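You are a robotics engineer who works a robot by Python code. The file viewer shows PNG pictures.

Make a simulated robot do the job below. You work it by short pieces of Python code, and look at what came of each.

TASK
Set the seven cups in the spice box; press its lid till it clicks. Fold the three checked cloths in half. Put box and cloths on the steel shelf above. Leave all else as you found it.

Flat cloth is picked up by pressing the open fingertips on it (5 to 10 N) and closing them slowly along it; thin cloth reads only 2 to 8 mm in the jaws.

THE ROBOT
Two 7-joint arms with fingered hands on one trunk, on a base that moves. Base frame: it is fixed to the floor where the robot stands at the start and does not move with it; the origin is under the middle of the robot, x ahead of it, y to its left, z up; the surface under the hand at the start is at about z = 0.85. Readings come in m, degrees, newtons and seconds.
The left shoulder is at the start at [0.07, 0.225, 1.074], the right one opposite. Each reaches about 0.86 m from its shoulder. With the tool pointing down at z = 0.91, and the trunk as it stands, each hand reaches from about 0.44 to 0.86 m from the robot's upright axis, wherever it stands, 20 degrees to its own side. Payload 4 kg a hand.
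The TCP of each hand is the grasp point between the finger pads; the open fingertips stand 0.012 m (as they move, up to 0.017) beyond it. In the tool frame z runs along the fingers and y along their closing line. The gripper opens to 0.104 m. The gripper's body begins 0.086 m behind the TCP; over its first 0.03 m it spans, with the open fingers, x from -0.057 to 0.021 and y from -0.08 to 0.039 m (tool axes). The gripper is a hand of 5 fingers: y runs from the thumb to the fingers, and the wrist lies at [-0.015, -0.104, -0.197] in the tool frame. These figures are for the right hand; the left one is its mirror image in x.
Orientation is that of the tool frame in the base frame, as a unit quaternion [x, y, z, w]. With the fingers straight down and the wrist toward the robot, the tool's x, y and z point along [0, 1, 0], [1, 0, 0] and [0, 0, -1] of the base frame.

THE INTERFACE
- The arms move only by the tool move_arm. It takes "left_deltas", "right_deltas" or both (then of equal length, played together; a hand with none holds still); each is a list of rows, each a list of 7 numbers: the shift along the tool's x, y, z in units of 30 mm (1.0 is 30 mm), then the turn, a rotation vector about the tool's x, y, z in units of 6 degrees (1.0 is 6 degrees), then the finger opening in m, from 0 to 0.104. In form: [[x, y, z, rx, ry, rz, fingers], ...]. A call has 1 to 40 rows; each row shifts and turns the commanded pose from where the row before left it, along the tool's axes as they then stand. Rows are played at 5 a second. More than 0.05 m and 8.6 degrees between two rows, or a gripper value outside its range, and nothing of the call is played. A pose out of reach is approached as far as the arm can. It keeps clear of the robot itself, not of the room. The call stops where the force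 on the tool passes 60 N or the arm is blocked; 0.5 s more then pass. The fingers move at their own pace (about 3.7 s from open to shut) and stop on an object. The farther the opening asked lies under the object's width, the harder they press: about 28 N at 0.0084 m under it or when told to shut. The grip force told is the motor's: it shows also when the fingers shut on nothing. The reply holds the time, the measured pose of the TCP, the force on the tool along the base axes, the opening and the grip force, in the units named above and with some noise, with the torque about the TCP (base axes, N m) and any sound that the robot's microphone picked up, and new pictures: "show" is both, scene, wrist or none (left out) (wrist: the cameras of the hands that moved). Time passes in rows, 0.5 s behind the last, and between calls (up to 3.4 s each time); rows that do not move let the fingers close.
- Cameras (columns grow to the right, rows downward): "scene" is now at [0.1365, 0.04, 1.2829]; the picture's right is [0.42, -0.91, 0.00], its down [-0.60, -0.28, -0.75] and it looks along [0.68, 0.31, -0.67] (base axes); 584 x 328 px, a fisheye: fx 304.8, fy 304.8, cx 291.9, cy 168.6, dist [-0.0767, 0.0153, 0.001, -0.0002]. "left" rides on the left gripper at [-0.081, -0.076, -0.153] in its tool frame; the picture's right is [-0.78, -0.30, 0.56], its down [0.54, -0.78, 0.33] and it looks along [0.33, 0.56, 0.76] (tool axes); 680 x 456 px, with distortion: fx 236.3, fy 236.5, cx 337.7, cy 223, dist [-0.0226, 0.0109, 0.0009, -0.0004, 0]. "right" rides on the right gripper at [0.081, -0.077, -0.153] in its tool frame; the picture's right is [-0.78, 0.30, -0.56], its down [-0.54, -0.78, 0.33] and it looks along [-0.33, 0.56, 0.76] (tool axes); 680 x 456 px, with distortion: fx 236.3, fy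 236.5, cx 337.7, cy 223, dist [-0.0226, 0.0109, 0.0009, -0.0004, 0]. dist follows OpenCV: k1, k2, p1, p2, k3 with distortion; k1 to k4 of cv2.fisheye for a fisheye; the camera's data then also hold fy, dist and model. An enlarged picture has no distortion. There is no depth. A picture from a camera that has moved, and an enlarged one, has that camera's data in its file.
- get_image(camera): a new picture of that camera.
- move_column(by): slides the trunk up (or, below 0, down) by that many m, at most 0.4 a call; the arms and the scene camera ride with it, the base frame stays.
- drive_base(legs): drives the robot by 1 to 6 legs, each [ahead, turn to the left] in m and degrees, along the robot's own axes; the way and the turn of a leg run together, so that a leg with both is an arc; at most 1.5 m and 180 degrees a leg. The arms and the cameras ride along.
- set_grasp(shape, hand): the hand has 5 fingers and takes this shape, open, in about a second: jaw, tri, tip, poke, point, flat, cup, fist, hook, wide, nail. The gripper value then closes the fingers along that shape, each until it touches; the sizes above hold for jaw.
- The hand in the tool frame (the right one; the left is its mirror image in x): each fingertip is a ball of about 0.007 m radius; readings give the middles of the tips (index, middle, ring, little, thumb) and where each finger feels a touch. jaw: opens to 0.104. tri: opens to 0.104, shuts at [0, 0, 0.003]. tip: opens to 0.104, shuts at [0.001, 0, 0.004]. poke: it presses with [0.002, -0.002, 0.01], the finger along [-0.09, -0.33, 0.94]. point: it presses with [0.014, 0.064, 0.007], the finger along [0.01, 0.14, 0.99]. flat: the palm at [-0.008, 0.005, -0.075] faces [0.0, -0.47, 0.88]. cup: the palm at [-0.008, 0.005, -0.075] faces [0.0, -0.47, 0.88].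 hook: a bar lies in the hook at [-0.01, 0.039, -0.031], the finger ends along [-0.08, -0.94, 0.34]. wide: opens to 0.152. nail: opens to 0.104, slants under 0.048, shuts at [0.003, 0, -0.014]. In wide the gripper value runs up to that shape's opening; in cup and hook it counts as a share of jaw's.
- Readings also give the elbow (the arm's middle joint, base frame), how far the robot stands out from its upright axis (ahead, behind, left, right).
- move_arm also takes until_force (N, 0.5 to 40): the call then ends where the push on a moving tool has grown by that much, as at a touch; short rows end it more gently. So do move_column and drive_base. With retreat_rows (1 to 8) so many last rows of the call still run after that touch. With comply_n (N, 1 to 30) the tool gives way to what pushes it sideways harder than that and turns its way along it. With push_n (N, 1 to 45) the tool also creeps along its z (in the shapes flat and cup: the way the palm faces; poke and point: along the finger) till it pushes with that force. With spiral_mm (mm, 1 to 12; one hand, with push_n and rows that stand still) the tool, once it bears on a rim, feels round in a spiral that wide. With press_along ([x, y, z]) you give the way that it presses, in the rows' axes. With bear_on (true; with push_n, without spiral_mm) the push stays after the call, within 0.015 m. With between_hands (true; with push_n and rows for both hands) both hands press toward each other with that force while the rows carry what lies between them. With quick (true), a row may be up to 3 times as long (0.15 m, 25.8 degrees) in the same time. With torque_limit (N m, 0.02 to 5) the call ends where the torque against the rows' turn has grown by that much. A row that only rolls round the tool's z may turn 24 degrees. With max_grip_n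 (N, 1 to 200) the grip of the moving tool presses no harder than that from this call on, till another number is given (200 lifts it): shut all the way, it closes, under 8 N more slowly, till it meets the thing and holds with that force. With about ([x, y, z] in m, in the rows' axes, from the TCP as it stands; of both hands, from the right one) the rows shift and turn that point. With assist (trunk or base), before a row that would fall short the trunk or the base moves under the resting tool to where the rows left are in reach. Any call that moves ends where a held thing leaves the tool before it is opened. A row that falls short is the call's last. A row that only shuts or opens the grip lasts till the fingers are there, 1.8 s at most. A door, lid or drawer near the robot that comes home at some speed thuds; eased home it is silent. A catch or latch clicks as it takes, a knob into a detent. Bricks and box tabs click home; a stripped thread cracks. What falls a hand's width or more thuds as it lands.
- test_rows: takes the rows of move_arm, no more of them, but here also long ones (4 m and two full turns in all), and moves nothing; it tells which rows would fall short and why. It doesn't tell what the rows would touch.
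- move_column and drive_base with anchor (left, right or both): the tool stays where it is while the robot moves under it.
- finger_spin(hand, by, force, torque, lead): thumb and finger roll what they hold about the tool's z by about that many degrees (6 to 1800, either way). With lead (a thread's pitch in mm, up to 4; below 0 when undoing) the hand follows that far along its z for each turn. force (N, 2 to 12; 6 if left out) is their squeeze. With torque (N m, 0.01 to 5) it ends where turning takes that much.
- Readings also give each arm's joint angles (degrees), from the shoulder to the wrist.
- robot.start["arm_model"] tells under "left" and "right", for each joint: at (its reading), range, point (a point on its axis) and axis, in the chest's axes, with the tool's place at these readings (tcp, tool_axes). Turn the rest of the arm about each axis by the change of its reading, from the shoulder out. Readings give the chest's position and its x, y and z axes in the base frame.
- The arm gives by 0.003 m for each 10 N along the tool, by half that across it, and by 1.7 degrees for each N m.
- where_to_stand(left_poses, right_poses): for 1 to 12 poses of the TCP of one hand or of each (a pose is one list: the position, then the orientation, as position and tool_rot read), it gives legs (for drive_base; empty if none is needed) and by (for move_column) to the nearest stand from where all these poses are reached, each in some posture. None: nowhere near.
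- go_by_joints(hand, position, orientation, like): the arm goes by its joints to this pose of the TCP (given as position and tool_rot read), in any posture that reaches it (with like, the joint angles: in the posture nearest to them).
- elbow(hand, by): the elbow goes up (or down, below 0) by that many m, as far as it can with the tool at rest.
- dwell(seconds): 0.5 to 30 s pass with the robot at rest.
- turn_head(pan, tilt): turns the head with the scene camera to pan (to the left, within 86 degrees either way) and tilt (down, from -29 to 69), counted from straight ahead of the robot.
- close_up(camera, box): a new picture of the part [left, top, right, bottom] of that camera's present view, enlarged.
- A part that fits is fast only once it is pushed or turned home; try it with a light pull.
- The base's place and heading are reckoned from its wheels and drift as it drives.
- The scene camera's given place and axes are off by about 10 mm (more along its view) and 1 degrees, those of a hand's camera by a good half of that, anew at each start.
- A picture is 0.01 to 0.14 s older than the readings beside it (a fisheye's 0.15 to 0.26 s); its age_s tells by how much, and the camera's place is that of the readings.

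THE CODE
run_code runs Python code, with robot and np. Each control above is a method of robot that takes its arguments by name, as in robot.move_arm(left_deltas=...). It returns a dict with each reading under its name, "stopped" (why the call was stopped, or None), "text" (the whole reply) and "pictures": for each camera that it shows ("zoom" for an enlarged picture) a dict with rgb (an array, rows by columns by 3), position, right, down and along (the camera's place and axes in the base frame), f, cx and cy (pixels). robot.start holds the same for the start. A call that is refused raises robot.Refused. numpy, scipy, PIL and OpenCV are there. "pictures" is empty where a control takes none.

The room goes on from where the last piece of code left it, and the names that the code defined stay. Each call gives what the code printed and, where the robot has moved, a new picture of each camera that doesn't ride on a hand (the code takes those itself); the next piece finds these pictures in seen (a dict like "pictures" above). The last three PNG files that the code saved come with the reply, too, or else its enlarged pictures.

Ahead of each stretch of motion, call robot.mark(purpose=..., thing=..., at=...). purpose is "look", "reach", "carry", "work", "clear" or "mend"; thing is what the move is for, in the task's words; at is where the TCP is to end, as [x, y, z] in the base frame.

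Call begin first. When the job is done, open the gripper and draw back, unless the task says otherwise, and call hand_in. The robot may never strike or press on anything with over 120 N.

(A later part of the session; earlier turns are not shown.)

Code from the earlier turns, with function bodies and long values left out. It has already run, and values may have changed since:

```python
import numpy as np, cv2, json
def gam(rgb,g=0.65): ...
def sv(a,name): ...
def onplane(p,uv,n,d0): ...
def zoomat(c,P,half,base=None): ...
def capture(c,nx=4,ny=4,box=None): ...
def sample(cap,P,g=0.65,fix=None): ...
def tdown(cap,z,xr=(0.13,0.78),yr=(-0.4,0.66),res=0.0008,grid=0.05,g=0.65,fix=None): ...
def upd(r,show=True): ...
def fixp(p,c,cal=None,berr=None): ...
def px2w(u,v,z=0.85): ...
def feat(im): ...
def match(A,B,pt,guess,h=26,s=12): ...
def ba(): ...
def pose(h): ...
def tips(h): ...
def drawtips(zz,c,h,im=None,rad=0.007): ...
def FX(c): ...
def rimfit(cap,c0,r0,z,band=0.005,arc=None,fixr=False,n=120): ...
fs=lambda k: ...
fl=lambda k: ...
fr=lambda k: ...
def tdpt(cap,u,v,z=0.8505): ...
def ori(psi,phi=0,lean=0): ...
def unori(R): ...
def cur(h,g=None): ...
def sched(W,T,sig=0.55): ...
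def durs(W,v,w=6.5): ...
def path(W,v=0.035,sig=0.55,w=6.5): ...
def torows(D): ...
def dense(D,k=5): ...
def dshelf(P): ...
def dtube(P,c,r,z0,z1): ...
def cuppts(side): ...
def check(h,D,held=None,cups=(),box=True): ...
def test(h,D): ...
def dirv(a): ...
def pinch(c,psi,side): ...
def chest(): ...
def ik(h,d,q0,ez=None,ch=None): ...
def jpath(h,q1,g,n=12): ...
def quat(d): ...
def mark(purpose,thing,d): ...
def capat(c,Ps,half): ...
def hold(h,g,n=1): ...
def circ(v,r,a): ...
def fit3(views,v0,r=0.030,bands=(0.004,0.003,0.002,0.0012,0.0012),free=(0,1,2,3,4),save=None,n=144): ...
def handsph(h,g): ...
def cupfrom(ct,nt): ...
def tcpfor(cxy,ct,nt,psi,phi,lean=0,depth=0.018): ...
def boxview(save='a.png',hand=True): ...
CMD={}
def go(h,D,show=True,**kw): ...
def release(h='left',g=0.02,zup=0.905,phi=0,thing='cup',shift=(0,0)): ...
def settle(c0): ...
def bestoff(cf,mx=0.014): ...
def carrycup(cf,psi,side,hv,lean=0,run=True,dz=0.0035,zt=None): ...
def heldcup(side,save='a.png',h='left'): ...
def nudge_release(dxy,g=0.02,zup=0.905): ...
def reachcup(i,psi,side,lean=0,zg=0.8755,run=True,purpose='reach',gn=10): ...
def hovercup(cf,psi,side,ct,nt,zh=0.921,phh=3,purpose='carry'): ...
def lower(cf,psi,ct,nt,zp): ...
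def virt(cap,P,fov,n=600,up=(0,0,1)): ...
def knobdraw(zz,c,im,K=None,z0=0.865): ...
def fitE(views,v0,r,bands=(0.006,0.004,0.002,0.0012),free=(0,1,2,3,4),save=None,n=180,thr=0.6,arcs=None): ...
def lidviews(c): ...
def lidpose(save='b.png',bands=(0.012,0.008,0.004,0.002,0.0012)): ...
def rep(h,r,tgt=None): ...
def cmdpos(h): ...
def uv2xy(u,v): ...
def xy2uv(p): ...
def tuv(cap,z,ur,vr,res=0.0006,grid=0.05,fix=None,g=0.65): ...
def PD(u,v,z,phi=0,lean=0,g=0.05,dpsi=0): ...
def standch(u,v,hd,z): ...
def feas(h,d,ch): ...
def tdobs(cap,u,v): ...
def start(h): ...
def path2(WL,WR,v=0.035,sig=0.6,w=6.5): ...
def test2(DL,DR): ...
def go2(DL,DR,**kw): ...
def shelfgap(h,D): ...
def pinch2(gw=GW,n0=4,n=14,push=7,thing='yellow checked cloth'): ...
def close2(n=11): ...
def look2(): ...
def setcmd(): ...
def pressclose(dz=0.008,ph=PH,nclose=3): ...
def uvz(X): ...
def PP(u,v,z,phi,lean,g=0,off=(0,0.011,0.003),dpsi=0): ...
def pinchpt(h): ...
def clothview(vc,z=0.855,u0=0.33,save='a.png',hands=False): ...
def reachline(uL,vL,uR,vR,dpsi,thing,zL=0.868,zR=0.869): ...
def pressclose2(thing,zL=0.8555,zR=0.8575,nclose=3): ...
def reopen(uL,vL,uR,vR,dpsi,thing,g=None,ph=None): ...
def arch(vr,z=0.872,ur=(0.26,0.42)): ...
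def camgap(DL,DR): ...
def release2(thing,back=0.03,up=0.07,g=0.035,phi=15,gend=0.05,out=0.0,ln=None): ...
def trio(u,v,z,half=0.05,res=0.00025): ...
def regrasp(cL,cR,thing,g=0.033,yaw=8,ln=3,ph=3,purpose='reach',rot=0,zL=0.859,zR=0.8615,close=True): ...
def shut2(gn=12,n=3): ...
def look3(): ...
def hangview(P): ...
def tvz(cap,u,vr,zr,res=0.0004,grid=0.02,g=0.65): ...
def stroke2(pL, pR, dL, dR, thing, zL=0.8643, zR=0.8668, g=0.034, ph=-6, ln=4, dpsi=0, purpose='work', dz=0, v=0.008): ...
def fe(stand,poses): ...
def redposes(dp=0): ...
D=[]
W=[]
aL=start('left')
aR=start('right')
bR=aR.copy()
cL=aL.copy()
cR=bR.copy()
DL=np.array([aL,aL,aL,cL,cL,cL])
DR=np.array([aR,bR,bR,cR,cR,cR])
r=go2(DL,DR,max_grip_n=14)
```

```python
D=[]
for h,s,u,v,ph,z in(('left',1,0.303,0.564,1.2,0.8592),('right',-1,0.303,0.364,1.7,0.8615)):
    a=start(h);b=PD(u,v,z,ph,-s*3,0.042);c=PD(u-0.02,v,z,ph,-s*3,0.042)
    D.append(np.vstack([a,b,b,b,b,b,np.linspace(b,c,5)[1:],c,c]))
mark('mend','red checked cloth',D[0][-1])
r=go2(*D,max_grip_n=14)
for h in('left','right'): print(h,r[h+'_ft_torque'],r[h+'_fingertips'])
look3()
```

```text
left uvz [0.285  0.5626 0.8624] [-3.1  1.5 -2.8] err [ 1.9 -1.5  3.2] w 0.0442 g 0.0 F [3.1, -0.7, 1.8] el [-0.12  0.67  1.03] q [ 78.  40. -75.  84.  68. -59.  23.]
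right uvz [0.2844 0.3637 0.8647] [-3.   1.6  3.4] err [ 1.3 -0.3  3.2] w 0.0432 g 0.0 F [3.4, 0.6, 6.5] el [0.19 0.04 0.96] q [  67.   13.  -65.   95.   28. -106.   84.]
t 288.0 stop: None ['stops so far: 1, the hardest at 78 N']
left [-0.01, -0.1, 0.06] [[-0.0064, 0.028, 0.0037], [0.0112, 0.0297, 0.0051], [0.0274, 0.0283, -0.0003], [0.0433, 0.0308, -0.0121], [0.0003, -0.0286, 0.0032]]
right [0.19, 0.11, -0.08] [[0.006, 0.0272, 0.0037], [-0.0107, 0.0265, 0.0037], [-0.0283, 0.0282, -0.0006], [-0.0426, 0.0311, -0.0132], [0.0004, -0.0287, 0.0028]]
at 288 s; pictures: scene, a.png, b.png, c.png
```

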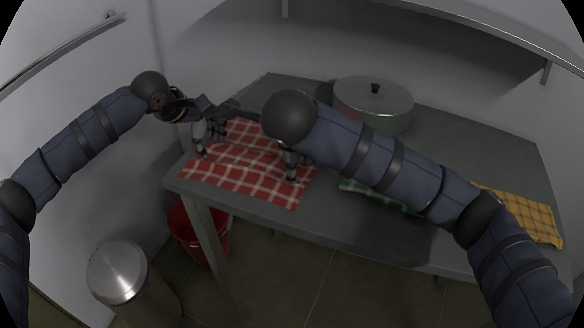

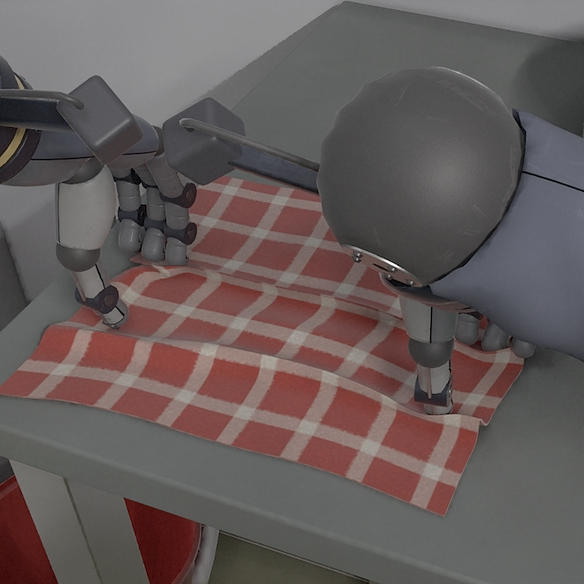

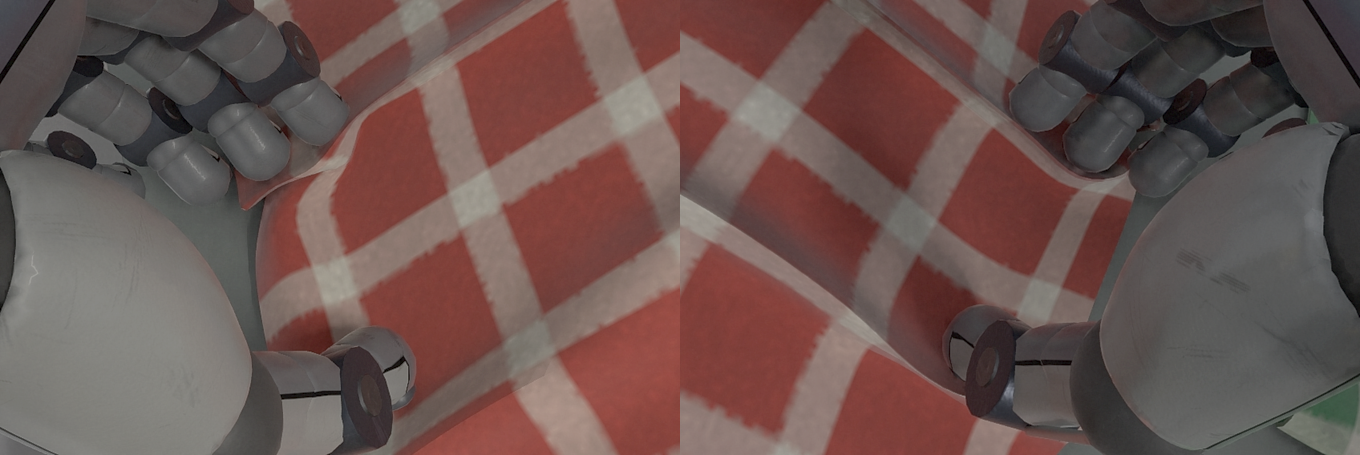

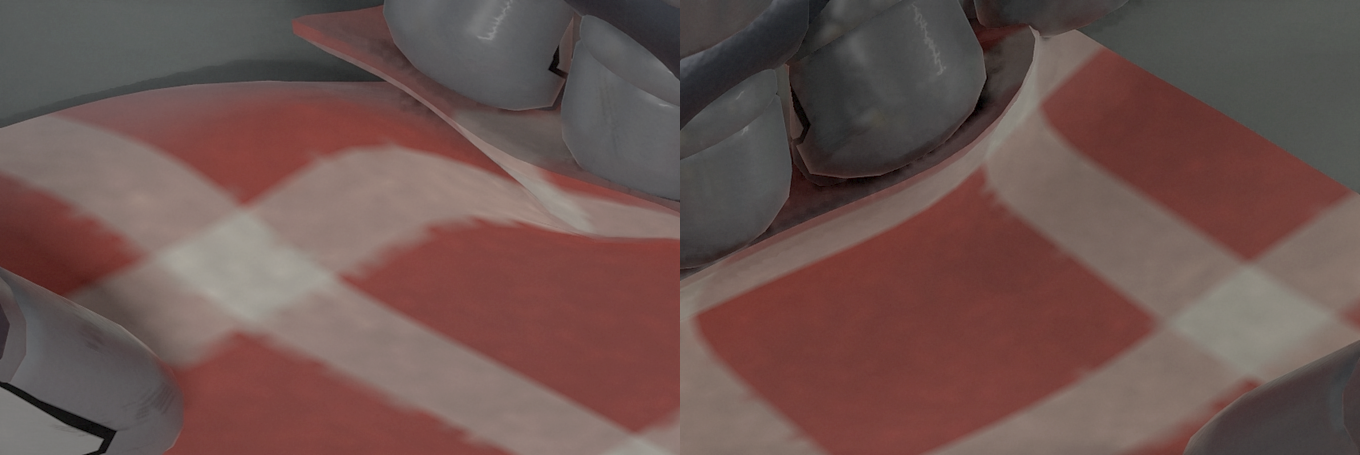

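```python
D=[]
for h,s,u,v,ph,z in(('left',1,0.285,0.564,3,0.8606),('right',-1,0.285,0.364,3,0.8628)):
    a=start(h);b=PD(u,v,z,ph,-s*2.5,0.042);c=PD(u+0.002,v,z,ph,-s*2.5,0)
    D.append(np.vstack([a,b,b,c,c,c]))
print(camgap(*D))
mark('mend','red checked cloth',D[0][-1])
r=go2(*D,max_grip_n=14)
for h in('left','right'): print(h,r[h+'_ft_torque'],r[h+'_fingertips'])
look3()
```

```text
0.0516
left uvz [0.2859 0.5628 0.8639] [-3.1  2.7 -2.3] err [-1.2 -1.2  3.3] w 0.0202 g 0.2 F [-2.7, -0.5, 3.9] el [-0.12  0.68  1.02] q [ 78.  40. -75.  85.  67. -58.  24.]
right uvz [0.285  0.3641 0.8657] [-3.   2.9  2.8] err [-2.   0.2  2.9] w 0.024 g 0.1 F [-2.3, 1.5, 6.7] el [0.18 0.04 0.96] q [  68.   12.  -66.   95.   27. -106.   84.]
t 289.7 stop: None ['stops so far: 1, the hardest at 78 N']
left [-0.02, -0.04, 0.11] [[-0.0059, 0.0112, 0.0052], [0.0098, 0.0129, 0.0035], [0.0271, 0.0144, -0.0001], [0.0425, 0.0165, -0.0122], [0.0, -0.0295, 0.0038]]
right [0.02, 0.12, -0.15] [[0.0063, 0.0139, 0.004], [-0.0111, 0.0142, 0.0036], [-0.028, 0.0131, 0.0006], [-0.0431, 0.0142, -0.0115], [0.0005, -0.0267, 0.0032]]
at 292 s; pictures: scene, a.png, b.png, c.png
```

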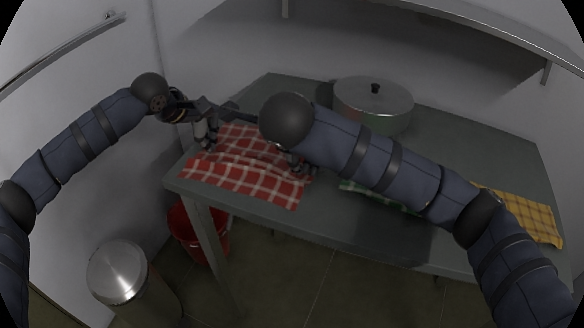

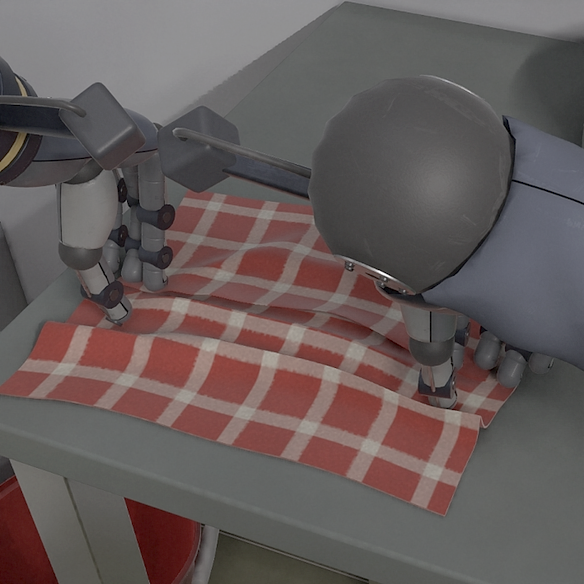

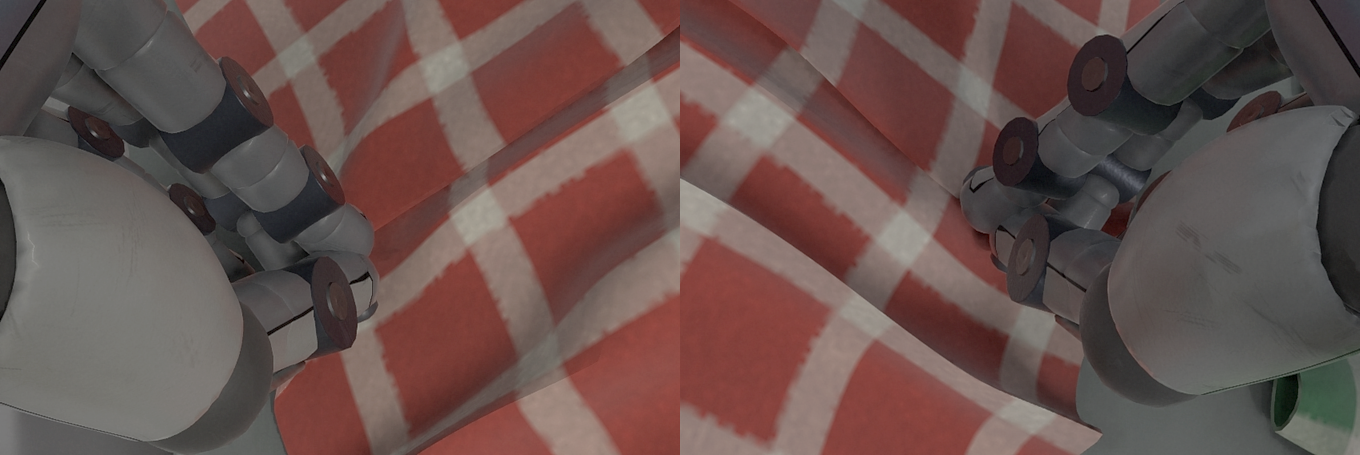

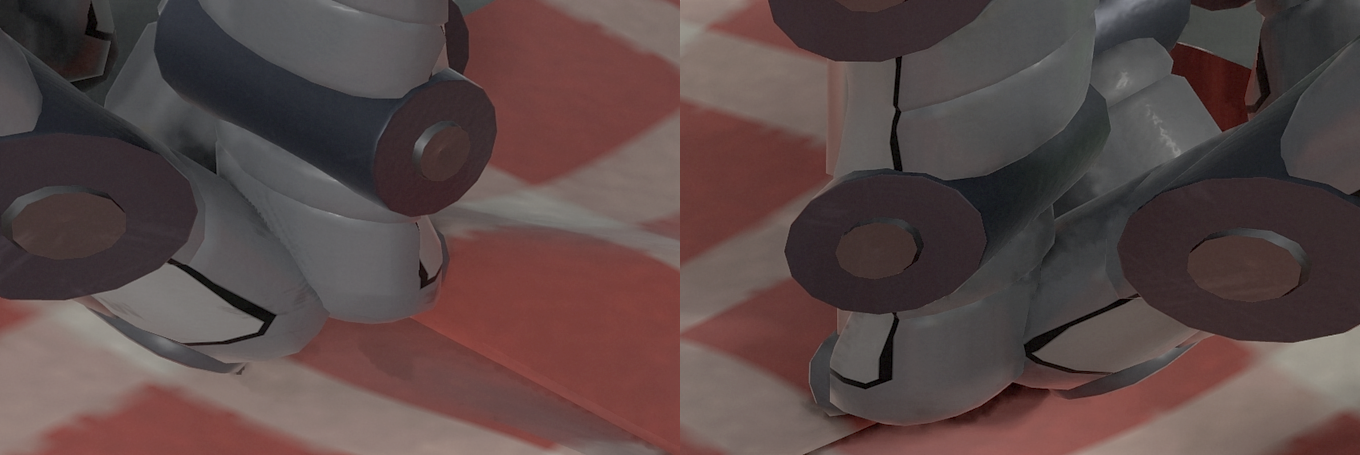

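```python
r=upd(robot.dwell(seconds=0.5),False)
for h in('left','right'): print(h,uvz(cur(h)),cur(h)[3:6].round(1),r[h+'_grip_width'],r[h+'_gripper_force'],r[h+'_ft_force'],r[h+'_ft_torque'],r[h+'_fingertips'])
print([l for l in r['text'].split('\n') if 'touch' in l])
pl,pr=pose('left')[0],pose('right')[0]
sv(np.hstack([gam(zoomat('scene',pl,24)['rgb']),gam(zoomat('scene',pr,28)['rgb'])]),'a.png')
cs=clothview(0.46,z=0.856,u0=0.30,save='b.png')
sv(np.hstack([gam(zoomat('right',pl,110)['rgb']),gam(zoomat('left',pr,110)['rgb'])]),'c.png')
```

```text
left [0.2879 0.5636 0.8632] [-3.3  3.  -2.2] 0.0 13.5 [1.1, 0.0, 3.6] [0.06, -0.25, 0.17] [[-0.0019, -0.0037, 0.0013], [0.0103, 0.0001, 0.0044], [0.0279, 0.0005, -0.0006], [0.0425, 0.0007, -0.0127], [0.001, -0.0127, 0.002]]
right [0.2876 0.364  0.8647] [-3.   3.2  2.7] 0.0 14.0 [2.5, 1.8, 6.3] [0.01, -0.01, -0.05] [[0.0053, -0.001, 0.0025], [-0.0113, 0.0012, 0.0033], [-0.0278, 0.0, 0.0008], [-0.0427, 0.003, -0.0115], [-0.0024, -0.0065, -0.0005]]
[]
at 292 s; pictures: scene, a.png, b.png, c.png
```

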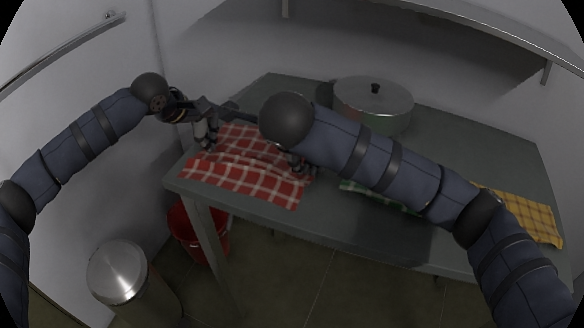

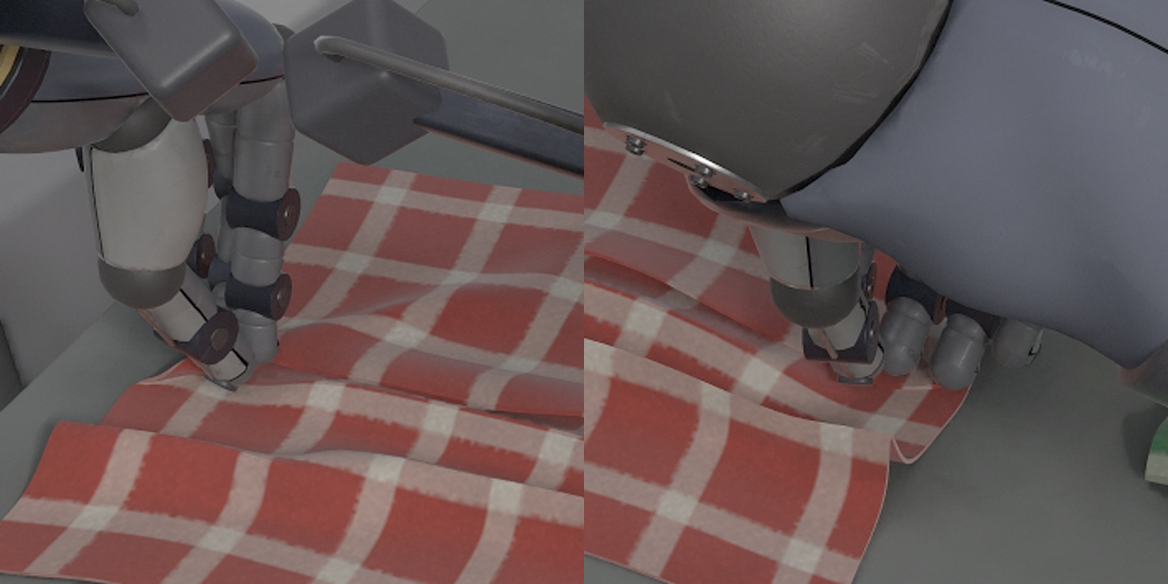

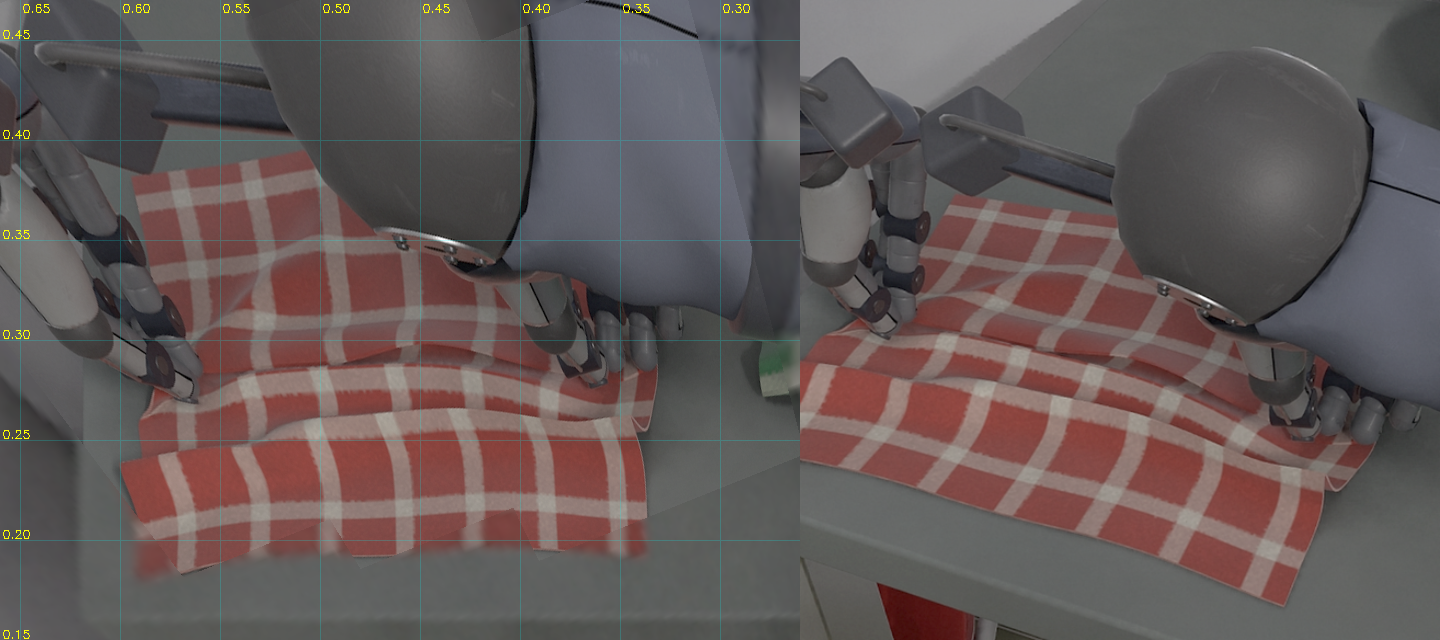

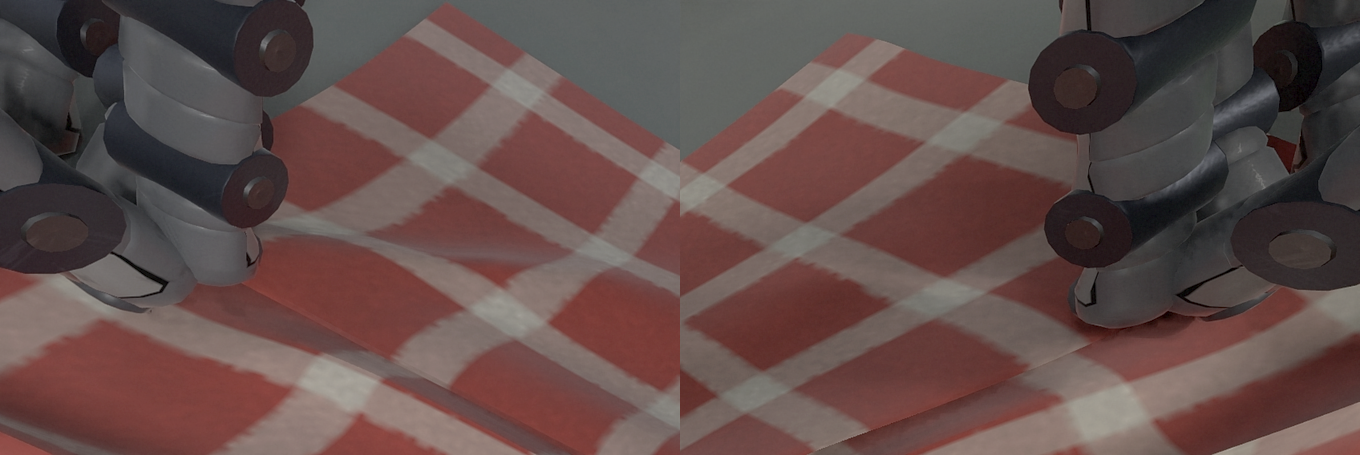

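```python
def both(u0,v0,z=0.856,ur=(0.17,0.45),hv=0.16,res=0.0005):
    out=[]
    for c in('left','right'):
        cp=capture(c,3,3)
        out.append(tuv(cp,z,ur,(v0-hv,v0+hv),res,grid=0.02))
    return np.hstack(out)
sv(both(0.3,0.465),'a.png')
```

```text
at 292 s; pictures: a.png
```

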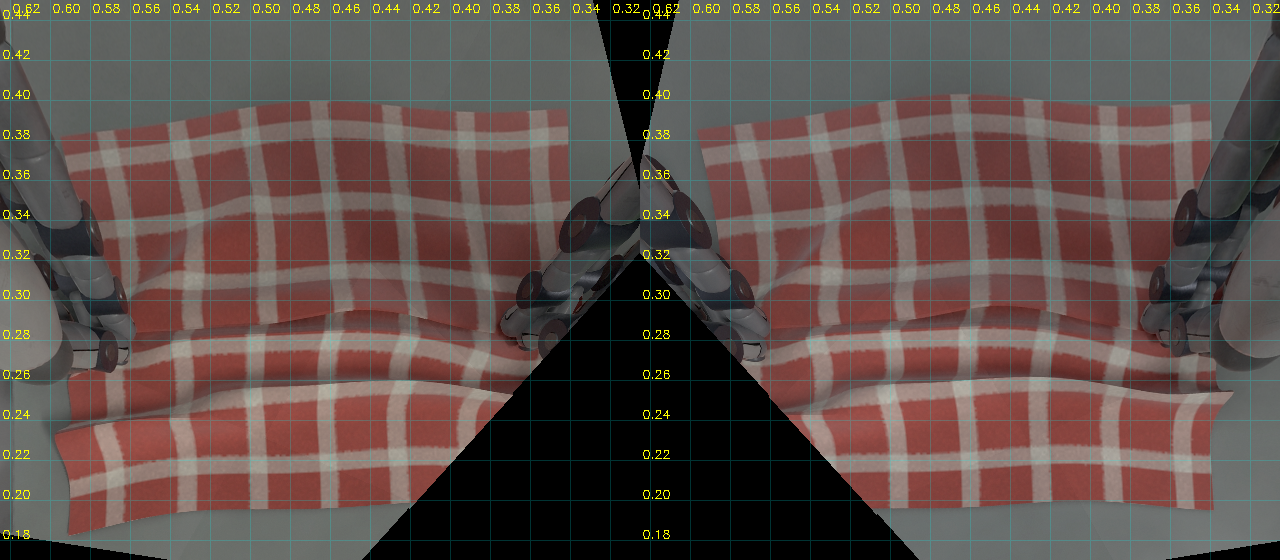

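```python
D=[]
for h,s,v,g0,ph0,ph1,z in(('left',1,0.564,0.023,1.5,0.6,0.8592),('right',-1,0.364,0.032,1.9,1.1,0.8615)):
    a=start(h);ut=0.266
    def Q(g,z,ph): return PD(ut+g/2+0.007,v,z,ph,-s*2.5,g)
    up=Q(g0,z+0.013,ph0);dn=Q(g0,z,ph0)
    m=a.copy();m[2]+=0.007;m[6]=g0
    D.append(np.vstack([a,m,up,up,up,up,up,(up+dn)/2,dn,dn]+[Q(g0+(0.064-g0)*t,z,ph0+(ph1-ph0)*t) for t in np.linspace(0,1,10)[1:]]+[Q(0.064,z,ph1)]*2))
print(camgap(*D))
mark('mend','red checked cloth',D[0][-1])
r=go2(*D,max_grip_n=20)
for h in('left','right'): print(h,r[h+'_ft_torque'],r[h+'_fingertips'])
sv(both(0.3,0.465),'a.png')
pl,pr=pose('left')[0],pose('right')[0]
sv(np.hstack([gam(zoomat('right',pl,110)['rgb']),gam(zoomat('left',pr,110)['rgb'])]),'b.png')
sv(gam(zoomat('scene',(pl+pr)/2,70)['rgb']),'c.png')
```

```text
0.0515
left uvz [0.3048 0.5638 0.8622] [-3.1  0.8 -2.7] err [-0.2 -0.2  3. ] w 0.0398 g 4.0 F [0.4, 0.1, 2.6] el [-0.1   0.66  1.03] q [ 79.  36. -76.  78.  70. -59.  20.]
right uvz [0.3032 0.3638 0.8645] [-2.8  0.9  2.9] err [-1.8 -0.1  3. ] w 0.0528 g 3.9 F [-2.5, -0.4, 8.0] el [0.19 0.04 0.96] q [  68.   13.  -64.   91.   28. -104.   81.]
t 296.5 stop: None ['stops so far: 1, the hardest at 78 N']
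left [0.09, -0.38, 0.23] [[-0.0053, 0.0217, 0.0035], [0.0108, 0.0329, 0.0042], [0.0279, 0.0263, 0.0003], [0.0421, 0.0274, -0.0124], [-0.0004, -0.0182, 0.0015]]
right [0.13, 0.3, 0.02] [[0.0058, 0.0285, 0.0031], [-0.0111, 0.0326, 0.0034], [-0.0285, 0.0313, -0.0007], [-0.0421, 0.0322, -0.0122], [-0.0005, -0.0357, 0.0032]]
at 297 s; pictures: scene, a.png, b.png, c.png
```

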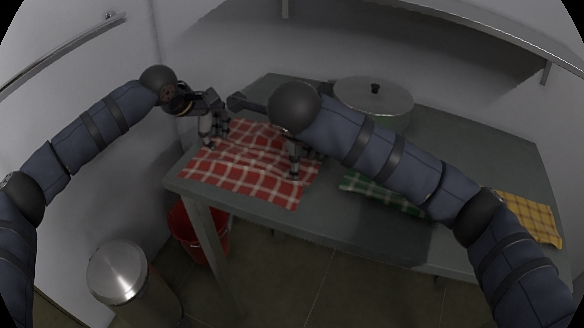

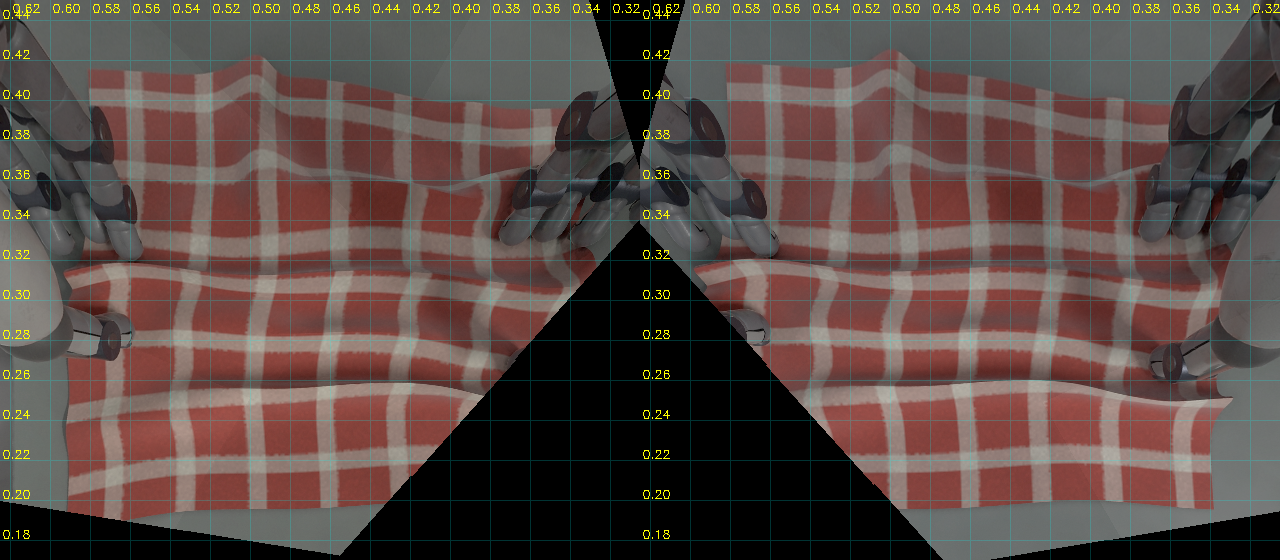

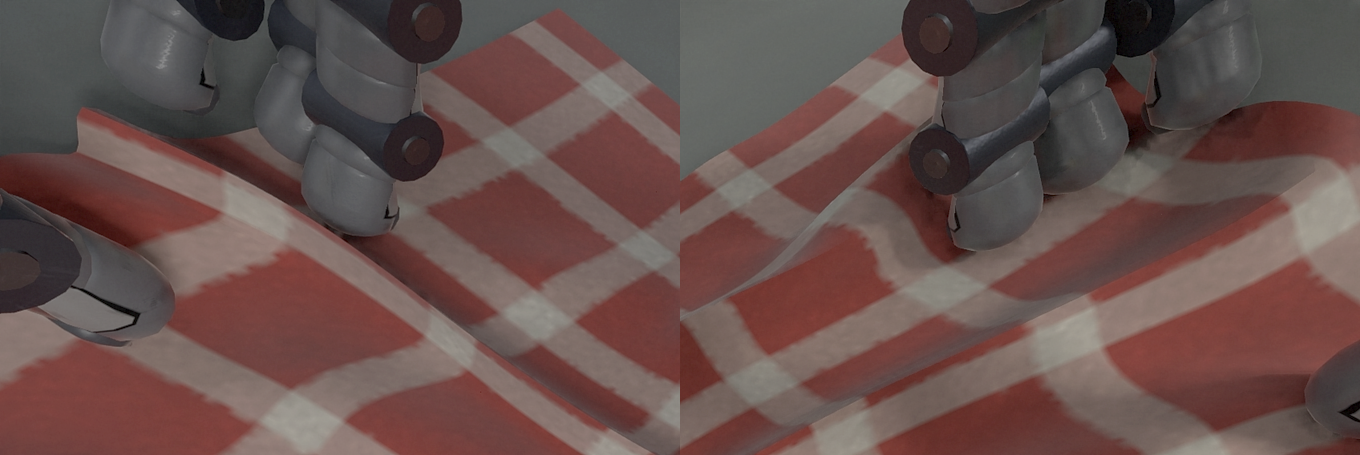

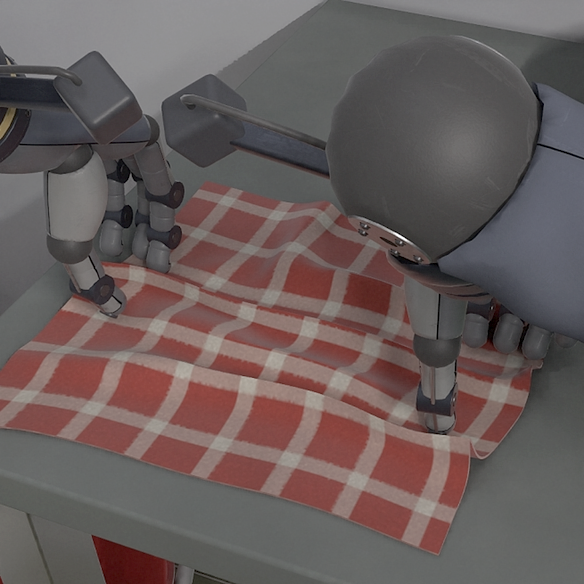

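```python
D=[]
for h,s,u,v,g0,ph,z in(('left',1,0.305,0.564,0.045,1.0,0.8592),('right',-1,0.303,0.364,0.055,1.1,0.8618)):
    a=start(h)
    D.append(np.vstack([a]+[PD(u,v,z,ph,-s*2.5,g) for g in np.linspace(g0,0.016,10)]+[PD(u,v,z,ph,-s*2.5,0.016)]*2))
mark('work','red checked cloth',D[0][-1])
r=go2(*D,max_grip_n=20)
for h in('left','right'): print(h,r[h+'_ft_torque'],r[h+'_fingertips'])
pl,pr=pose('left')[0],pose('right')[0]
sv(np.vstack([np.hstack([gam(zoomat('right',pl,110)['rgb']),gam(zoomat('left',pr,110)['rgb'])]),np.hstack([gam(zoomat('left',pl,90)['rgb']),gam(zoomat('right',pr,90)['rgb'])])]),'b.png')
sv(gam(zoomat('scene',(pl+pr)/2,70)['rgb']),'c.png')
```

```text
left uvz [0.3063 0.5634 0.8612] [-3.1  1.2 -2.6] err [ 1.3 -0.7  2. ] w 0.0146 g 2.1 F [0.7, -1.1, 4.3] el [-0.1   0.66  1.03] q [ 79.  36. -76.  78.  69. -59.  21.]
right uvz [0.3038 0.3634 0.8637] [-2.9  1.3  2.7] err [ 0.8 -0.6  1.9] w 0.012 g 1.9 F [2.7, 1.5, 5.3] el [0.19 0.04 0.96] q [  68.   12.  -65.   91.   28. -104.   81.]
t 301.3 stop: None ['stops so far: 1, the hardest at 78 N']
left [0.17, -0.12, 0.15] [[-0.0059, 0.0104, 0.0029], [0.0107, 0.0153, 0.0031], [0.0272, 0.0099, -0.0007], [0.0435, 0.0125, -0.0121], [-0.001, -0.0067, 0.0002]]
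right [-0.21, 0.06, -0.11] [[0.0063, 0.0115, 0.0032], [-0.0107, 0.0131, 0.0022], [-0.0271, 0.0083, 0.0], [-0.043, 0.0122, -0.0118], [-0.0008, -0.0068, 0.0007]]
at 302 s; pictures: scene, b.png, c.png
```

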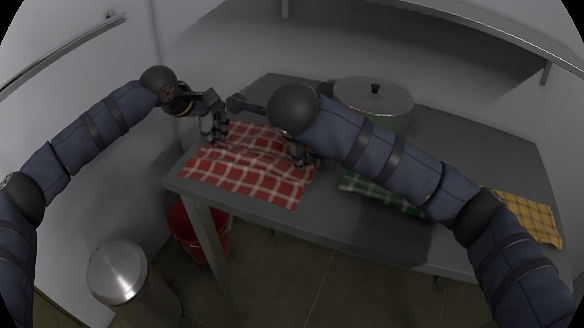

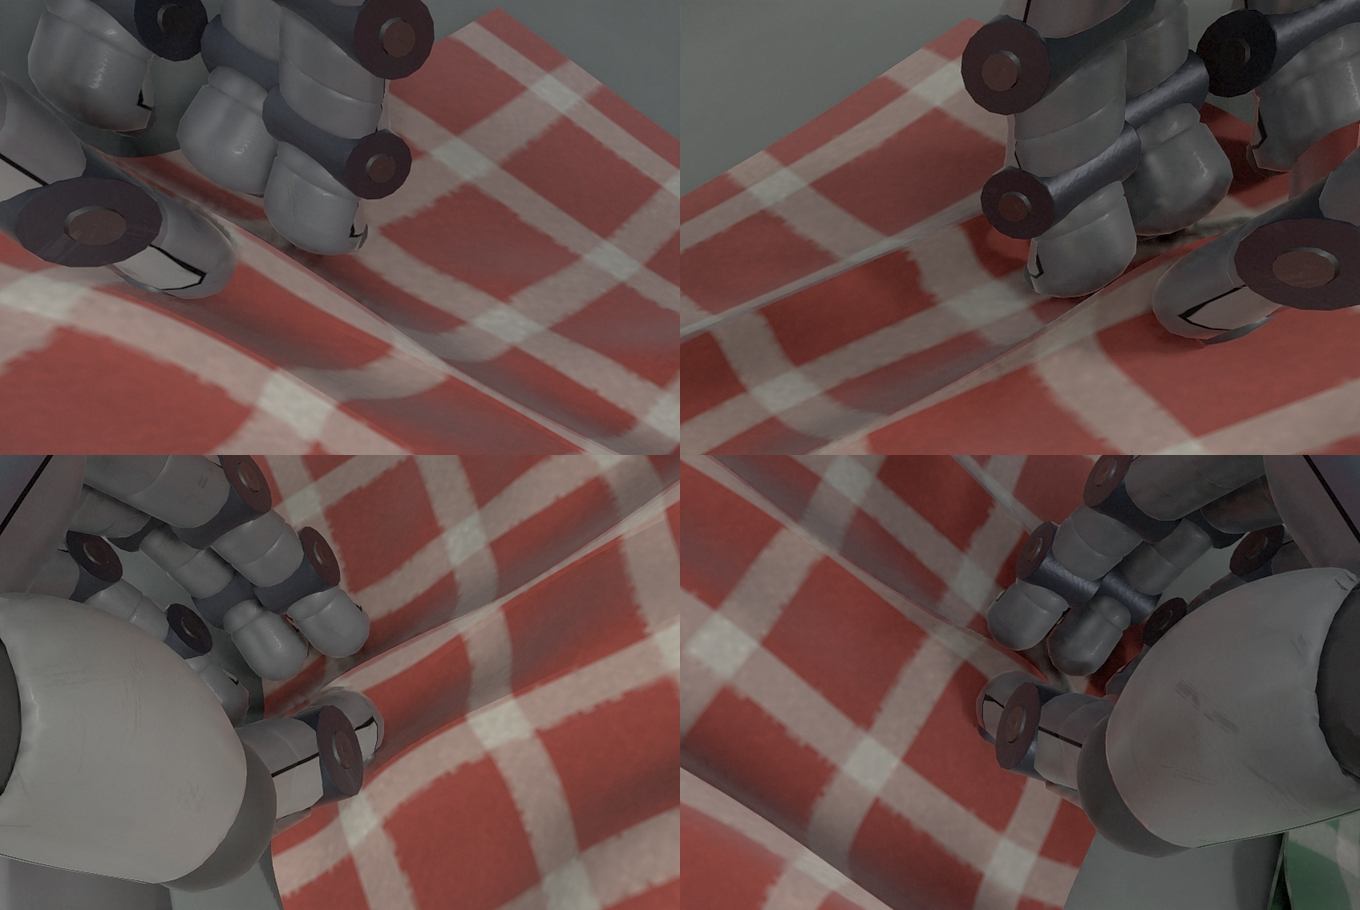

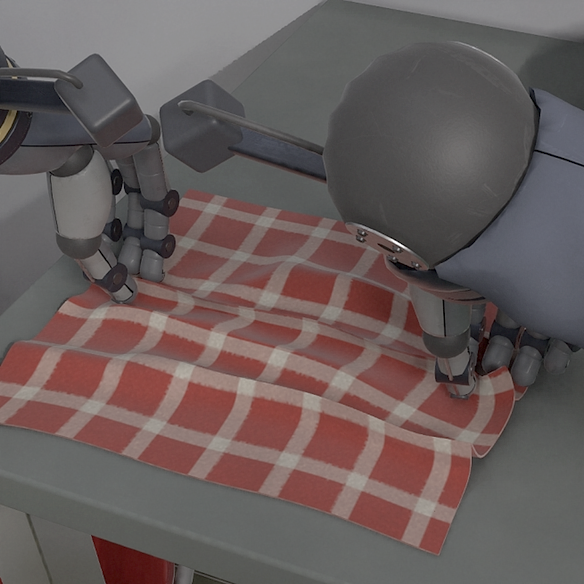

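```python
D=[]
for h,s,v,ph,z in(('left',1,0.564,0.8,0.8588),('right',-1,0.364,0.9,0.8613)):
    a=start(h);ut=0.256
    def Q(g,z,ph): return PD(ut+g/2+0.007,v,z,ph,-s*2.5,g)
    m=a.copy();m[2]+=0.008;m[4]=-2;m[6]=0.03
    up=Q(0.056,z+0.018,-3);dn=Q(0.056,z,ph)
    D.append(np.vstack([a,m,np.r_[(m[:6]+up[:6])/2+[0,0,0.004,0,0,0],0.056],up,up,up,up,up,up,(up+dn)/2,dn,dn]+[Q(0.056+(0.024-0.056)*t,z,ph+0.4*t) for t in np.linspace(0,1,11)[1:]]+[Q(0.024,z,ph+0.4)]*2))
mark('mend','red checked cloth',D[0][-1])
r=go2(*D,max_grip_n=20)
for h in('left','right'): print(h,r[h+'_ft_torque'],r[h+'_fingertips'])
def look4():
    pl,pr=pose('left')[0],pose('right')[0]
    sv(np.vstack([np.hstack([gam(zoomat('right',pl,110)['rgb']),gam(zoomat('left',pr,110)['rgb'])]),np.hstack([gam(zoomat('left',pl,90)['rgb']),gam(zoomat('right',pr,90)['rgb'])])]),'b.png')
    sv(gam(zoomat('scene',(pl+pr)/2,70)['rgb']),'c.png')
look4()
```

```text
left uvz [0.2764 0.5635 0.8618] [-2.9  1.8 -2.3] err [ 1.3 -0.6  3. ] w 0.019 g 1.9 F [0.9, -0.9, 5.3] el [-0.13  0.68  1.03] q [ 77.  41. -75.  86.  67. -59.  25.]
right uvz [0.2761 0.3633 0.864 ] [-3.   1.9  2.8] err [ 1.  -0.8  2.7] w 0.0197 g 1.3 F [2.7, -0.5, 6.6] el [0.19 0.04 0.97] q [  70.   13.  -69.   96.   30. -106.   87.]
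t 306.7 stop: None ['stops so far: 1, the hardest at 78 N']
left [0.31, -0.25, 0.16] [[-0.0059, 0.0155, 0.0038], [0.0103, 0.0197, 0.0037], [0.0272, 0.0141, -0.0004], [0.0429, 0.0156, -0.0119], [0.0003, -0.012, 0.0015]]
right [0.16, -0.15, 0.02] [[0.0059, 0.0144, 0.0023], [-0.0108, 0.0204, 0.0045], [-0.0274, 0.0124, -0.0001], [-0.0425, 0.0153, -0.0121], [-0.0006, -0.0123, 0.0017]]
at 307 s; pictures: scene, b.png, c.png
```

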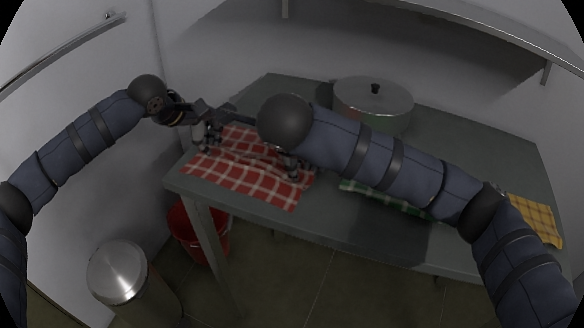

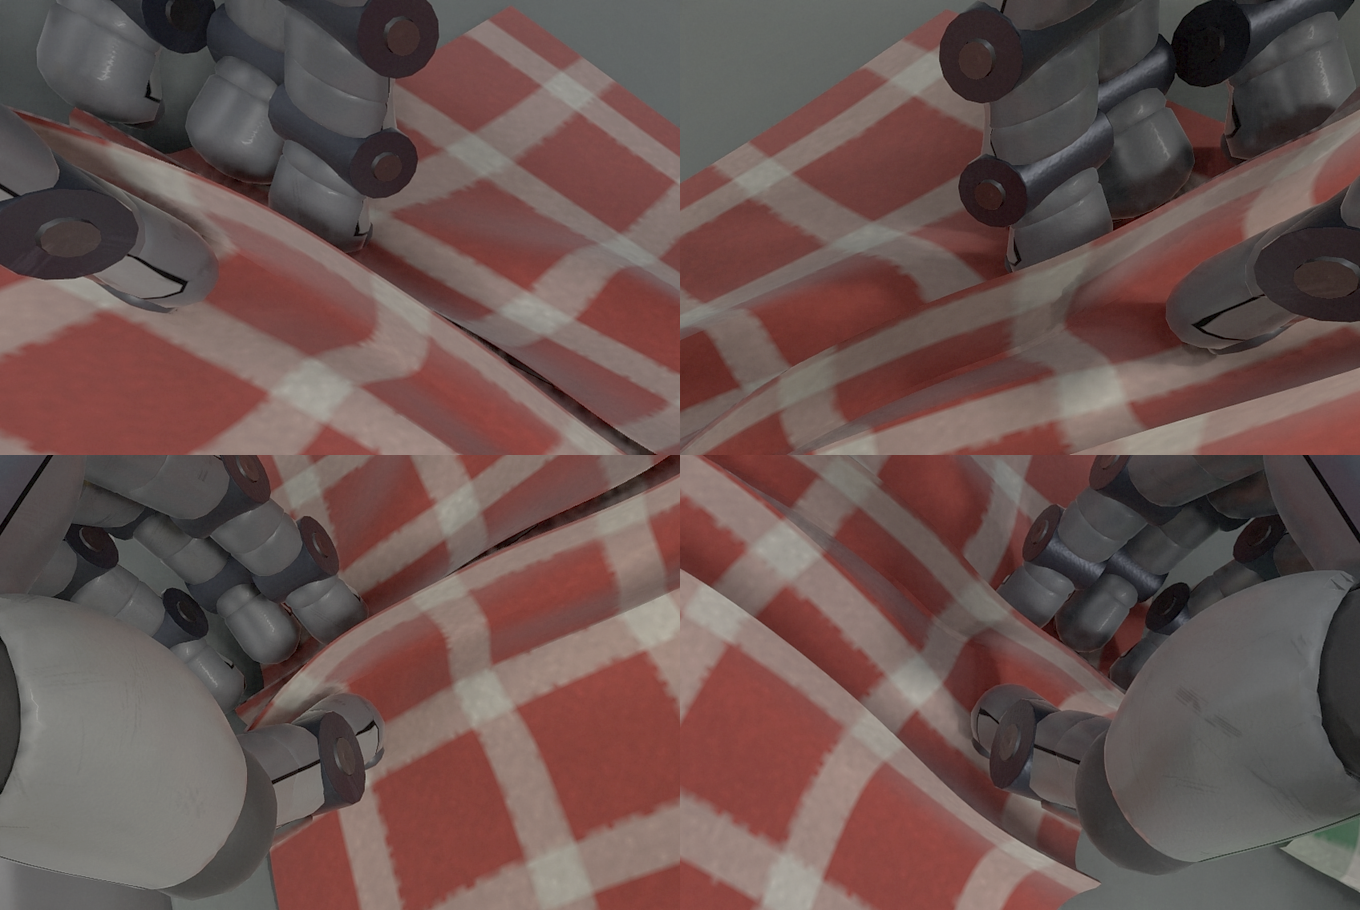

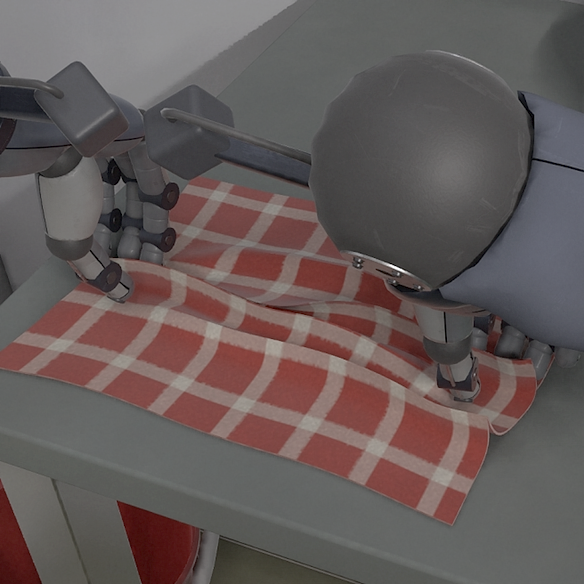

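```python
pl,pr=pose('left')[0],pose('right')[0]
sv(np.hstack([gam(zoomat('scene',pl+[0,0,0.005],20)['rgb']),gam(zoomat('scene',(pl+pr)/2,30)['rgb'])]),'a.png')
sv(np.hstack([gam(zoomat('right',pl+[0,0.015,0.005],55)['rgb']),gam(zoomat('left',pl+[0.005,0.015,0.005],50)['rgb'])]),'b.png')
sv(both(0.3,0.465,z=0.865,ur=(0.16,0.40)),'c.png')
```

```text
at 307 s; pictures: a.png, b.png, c.png
```

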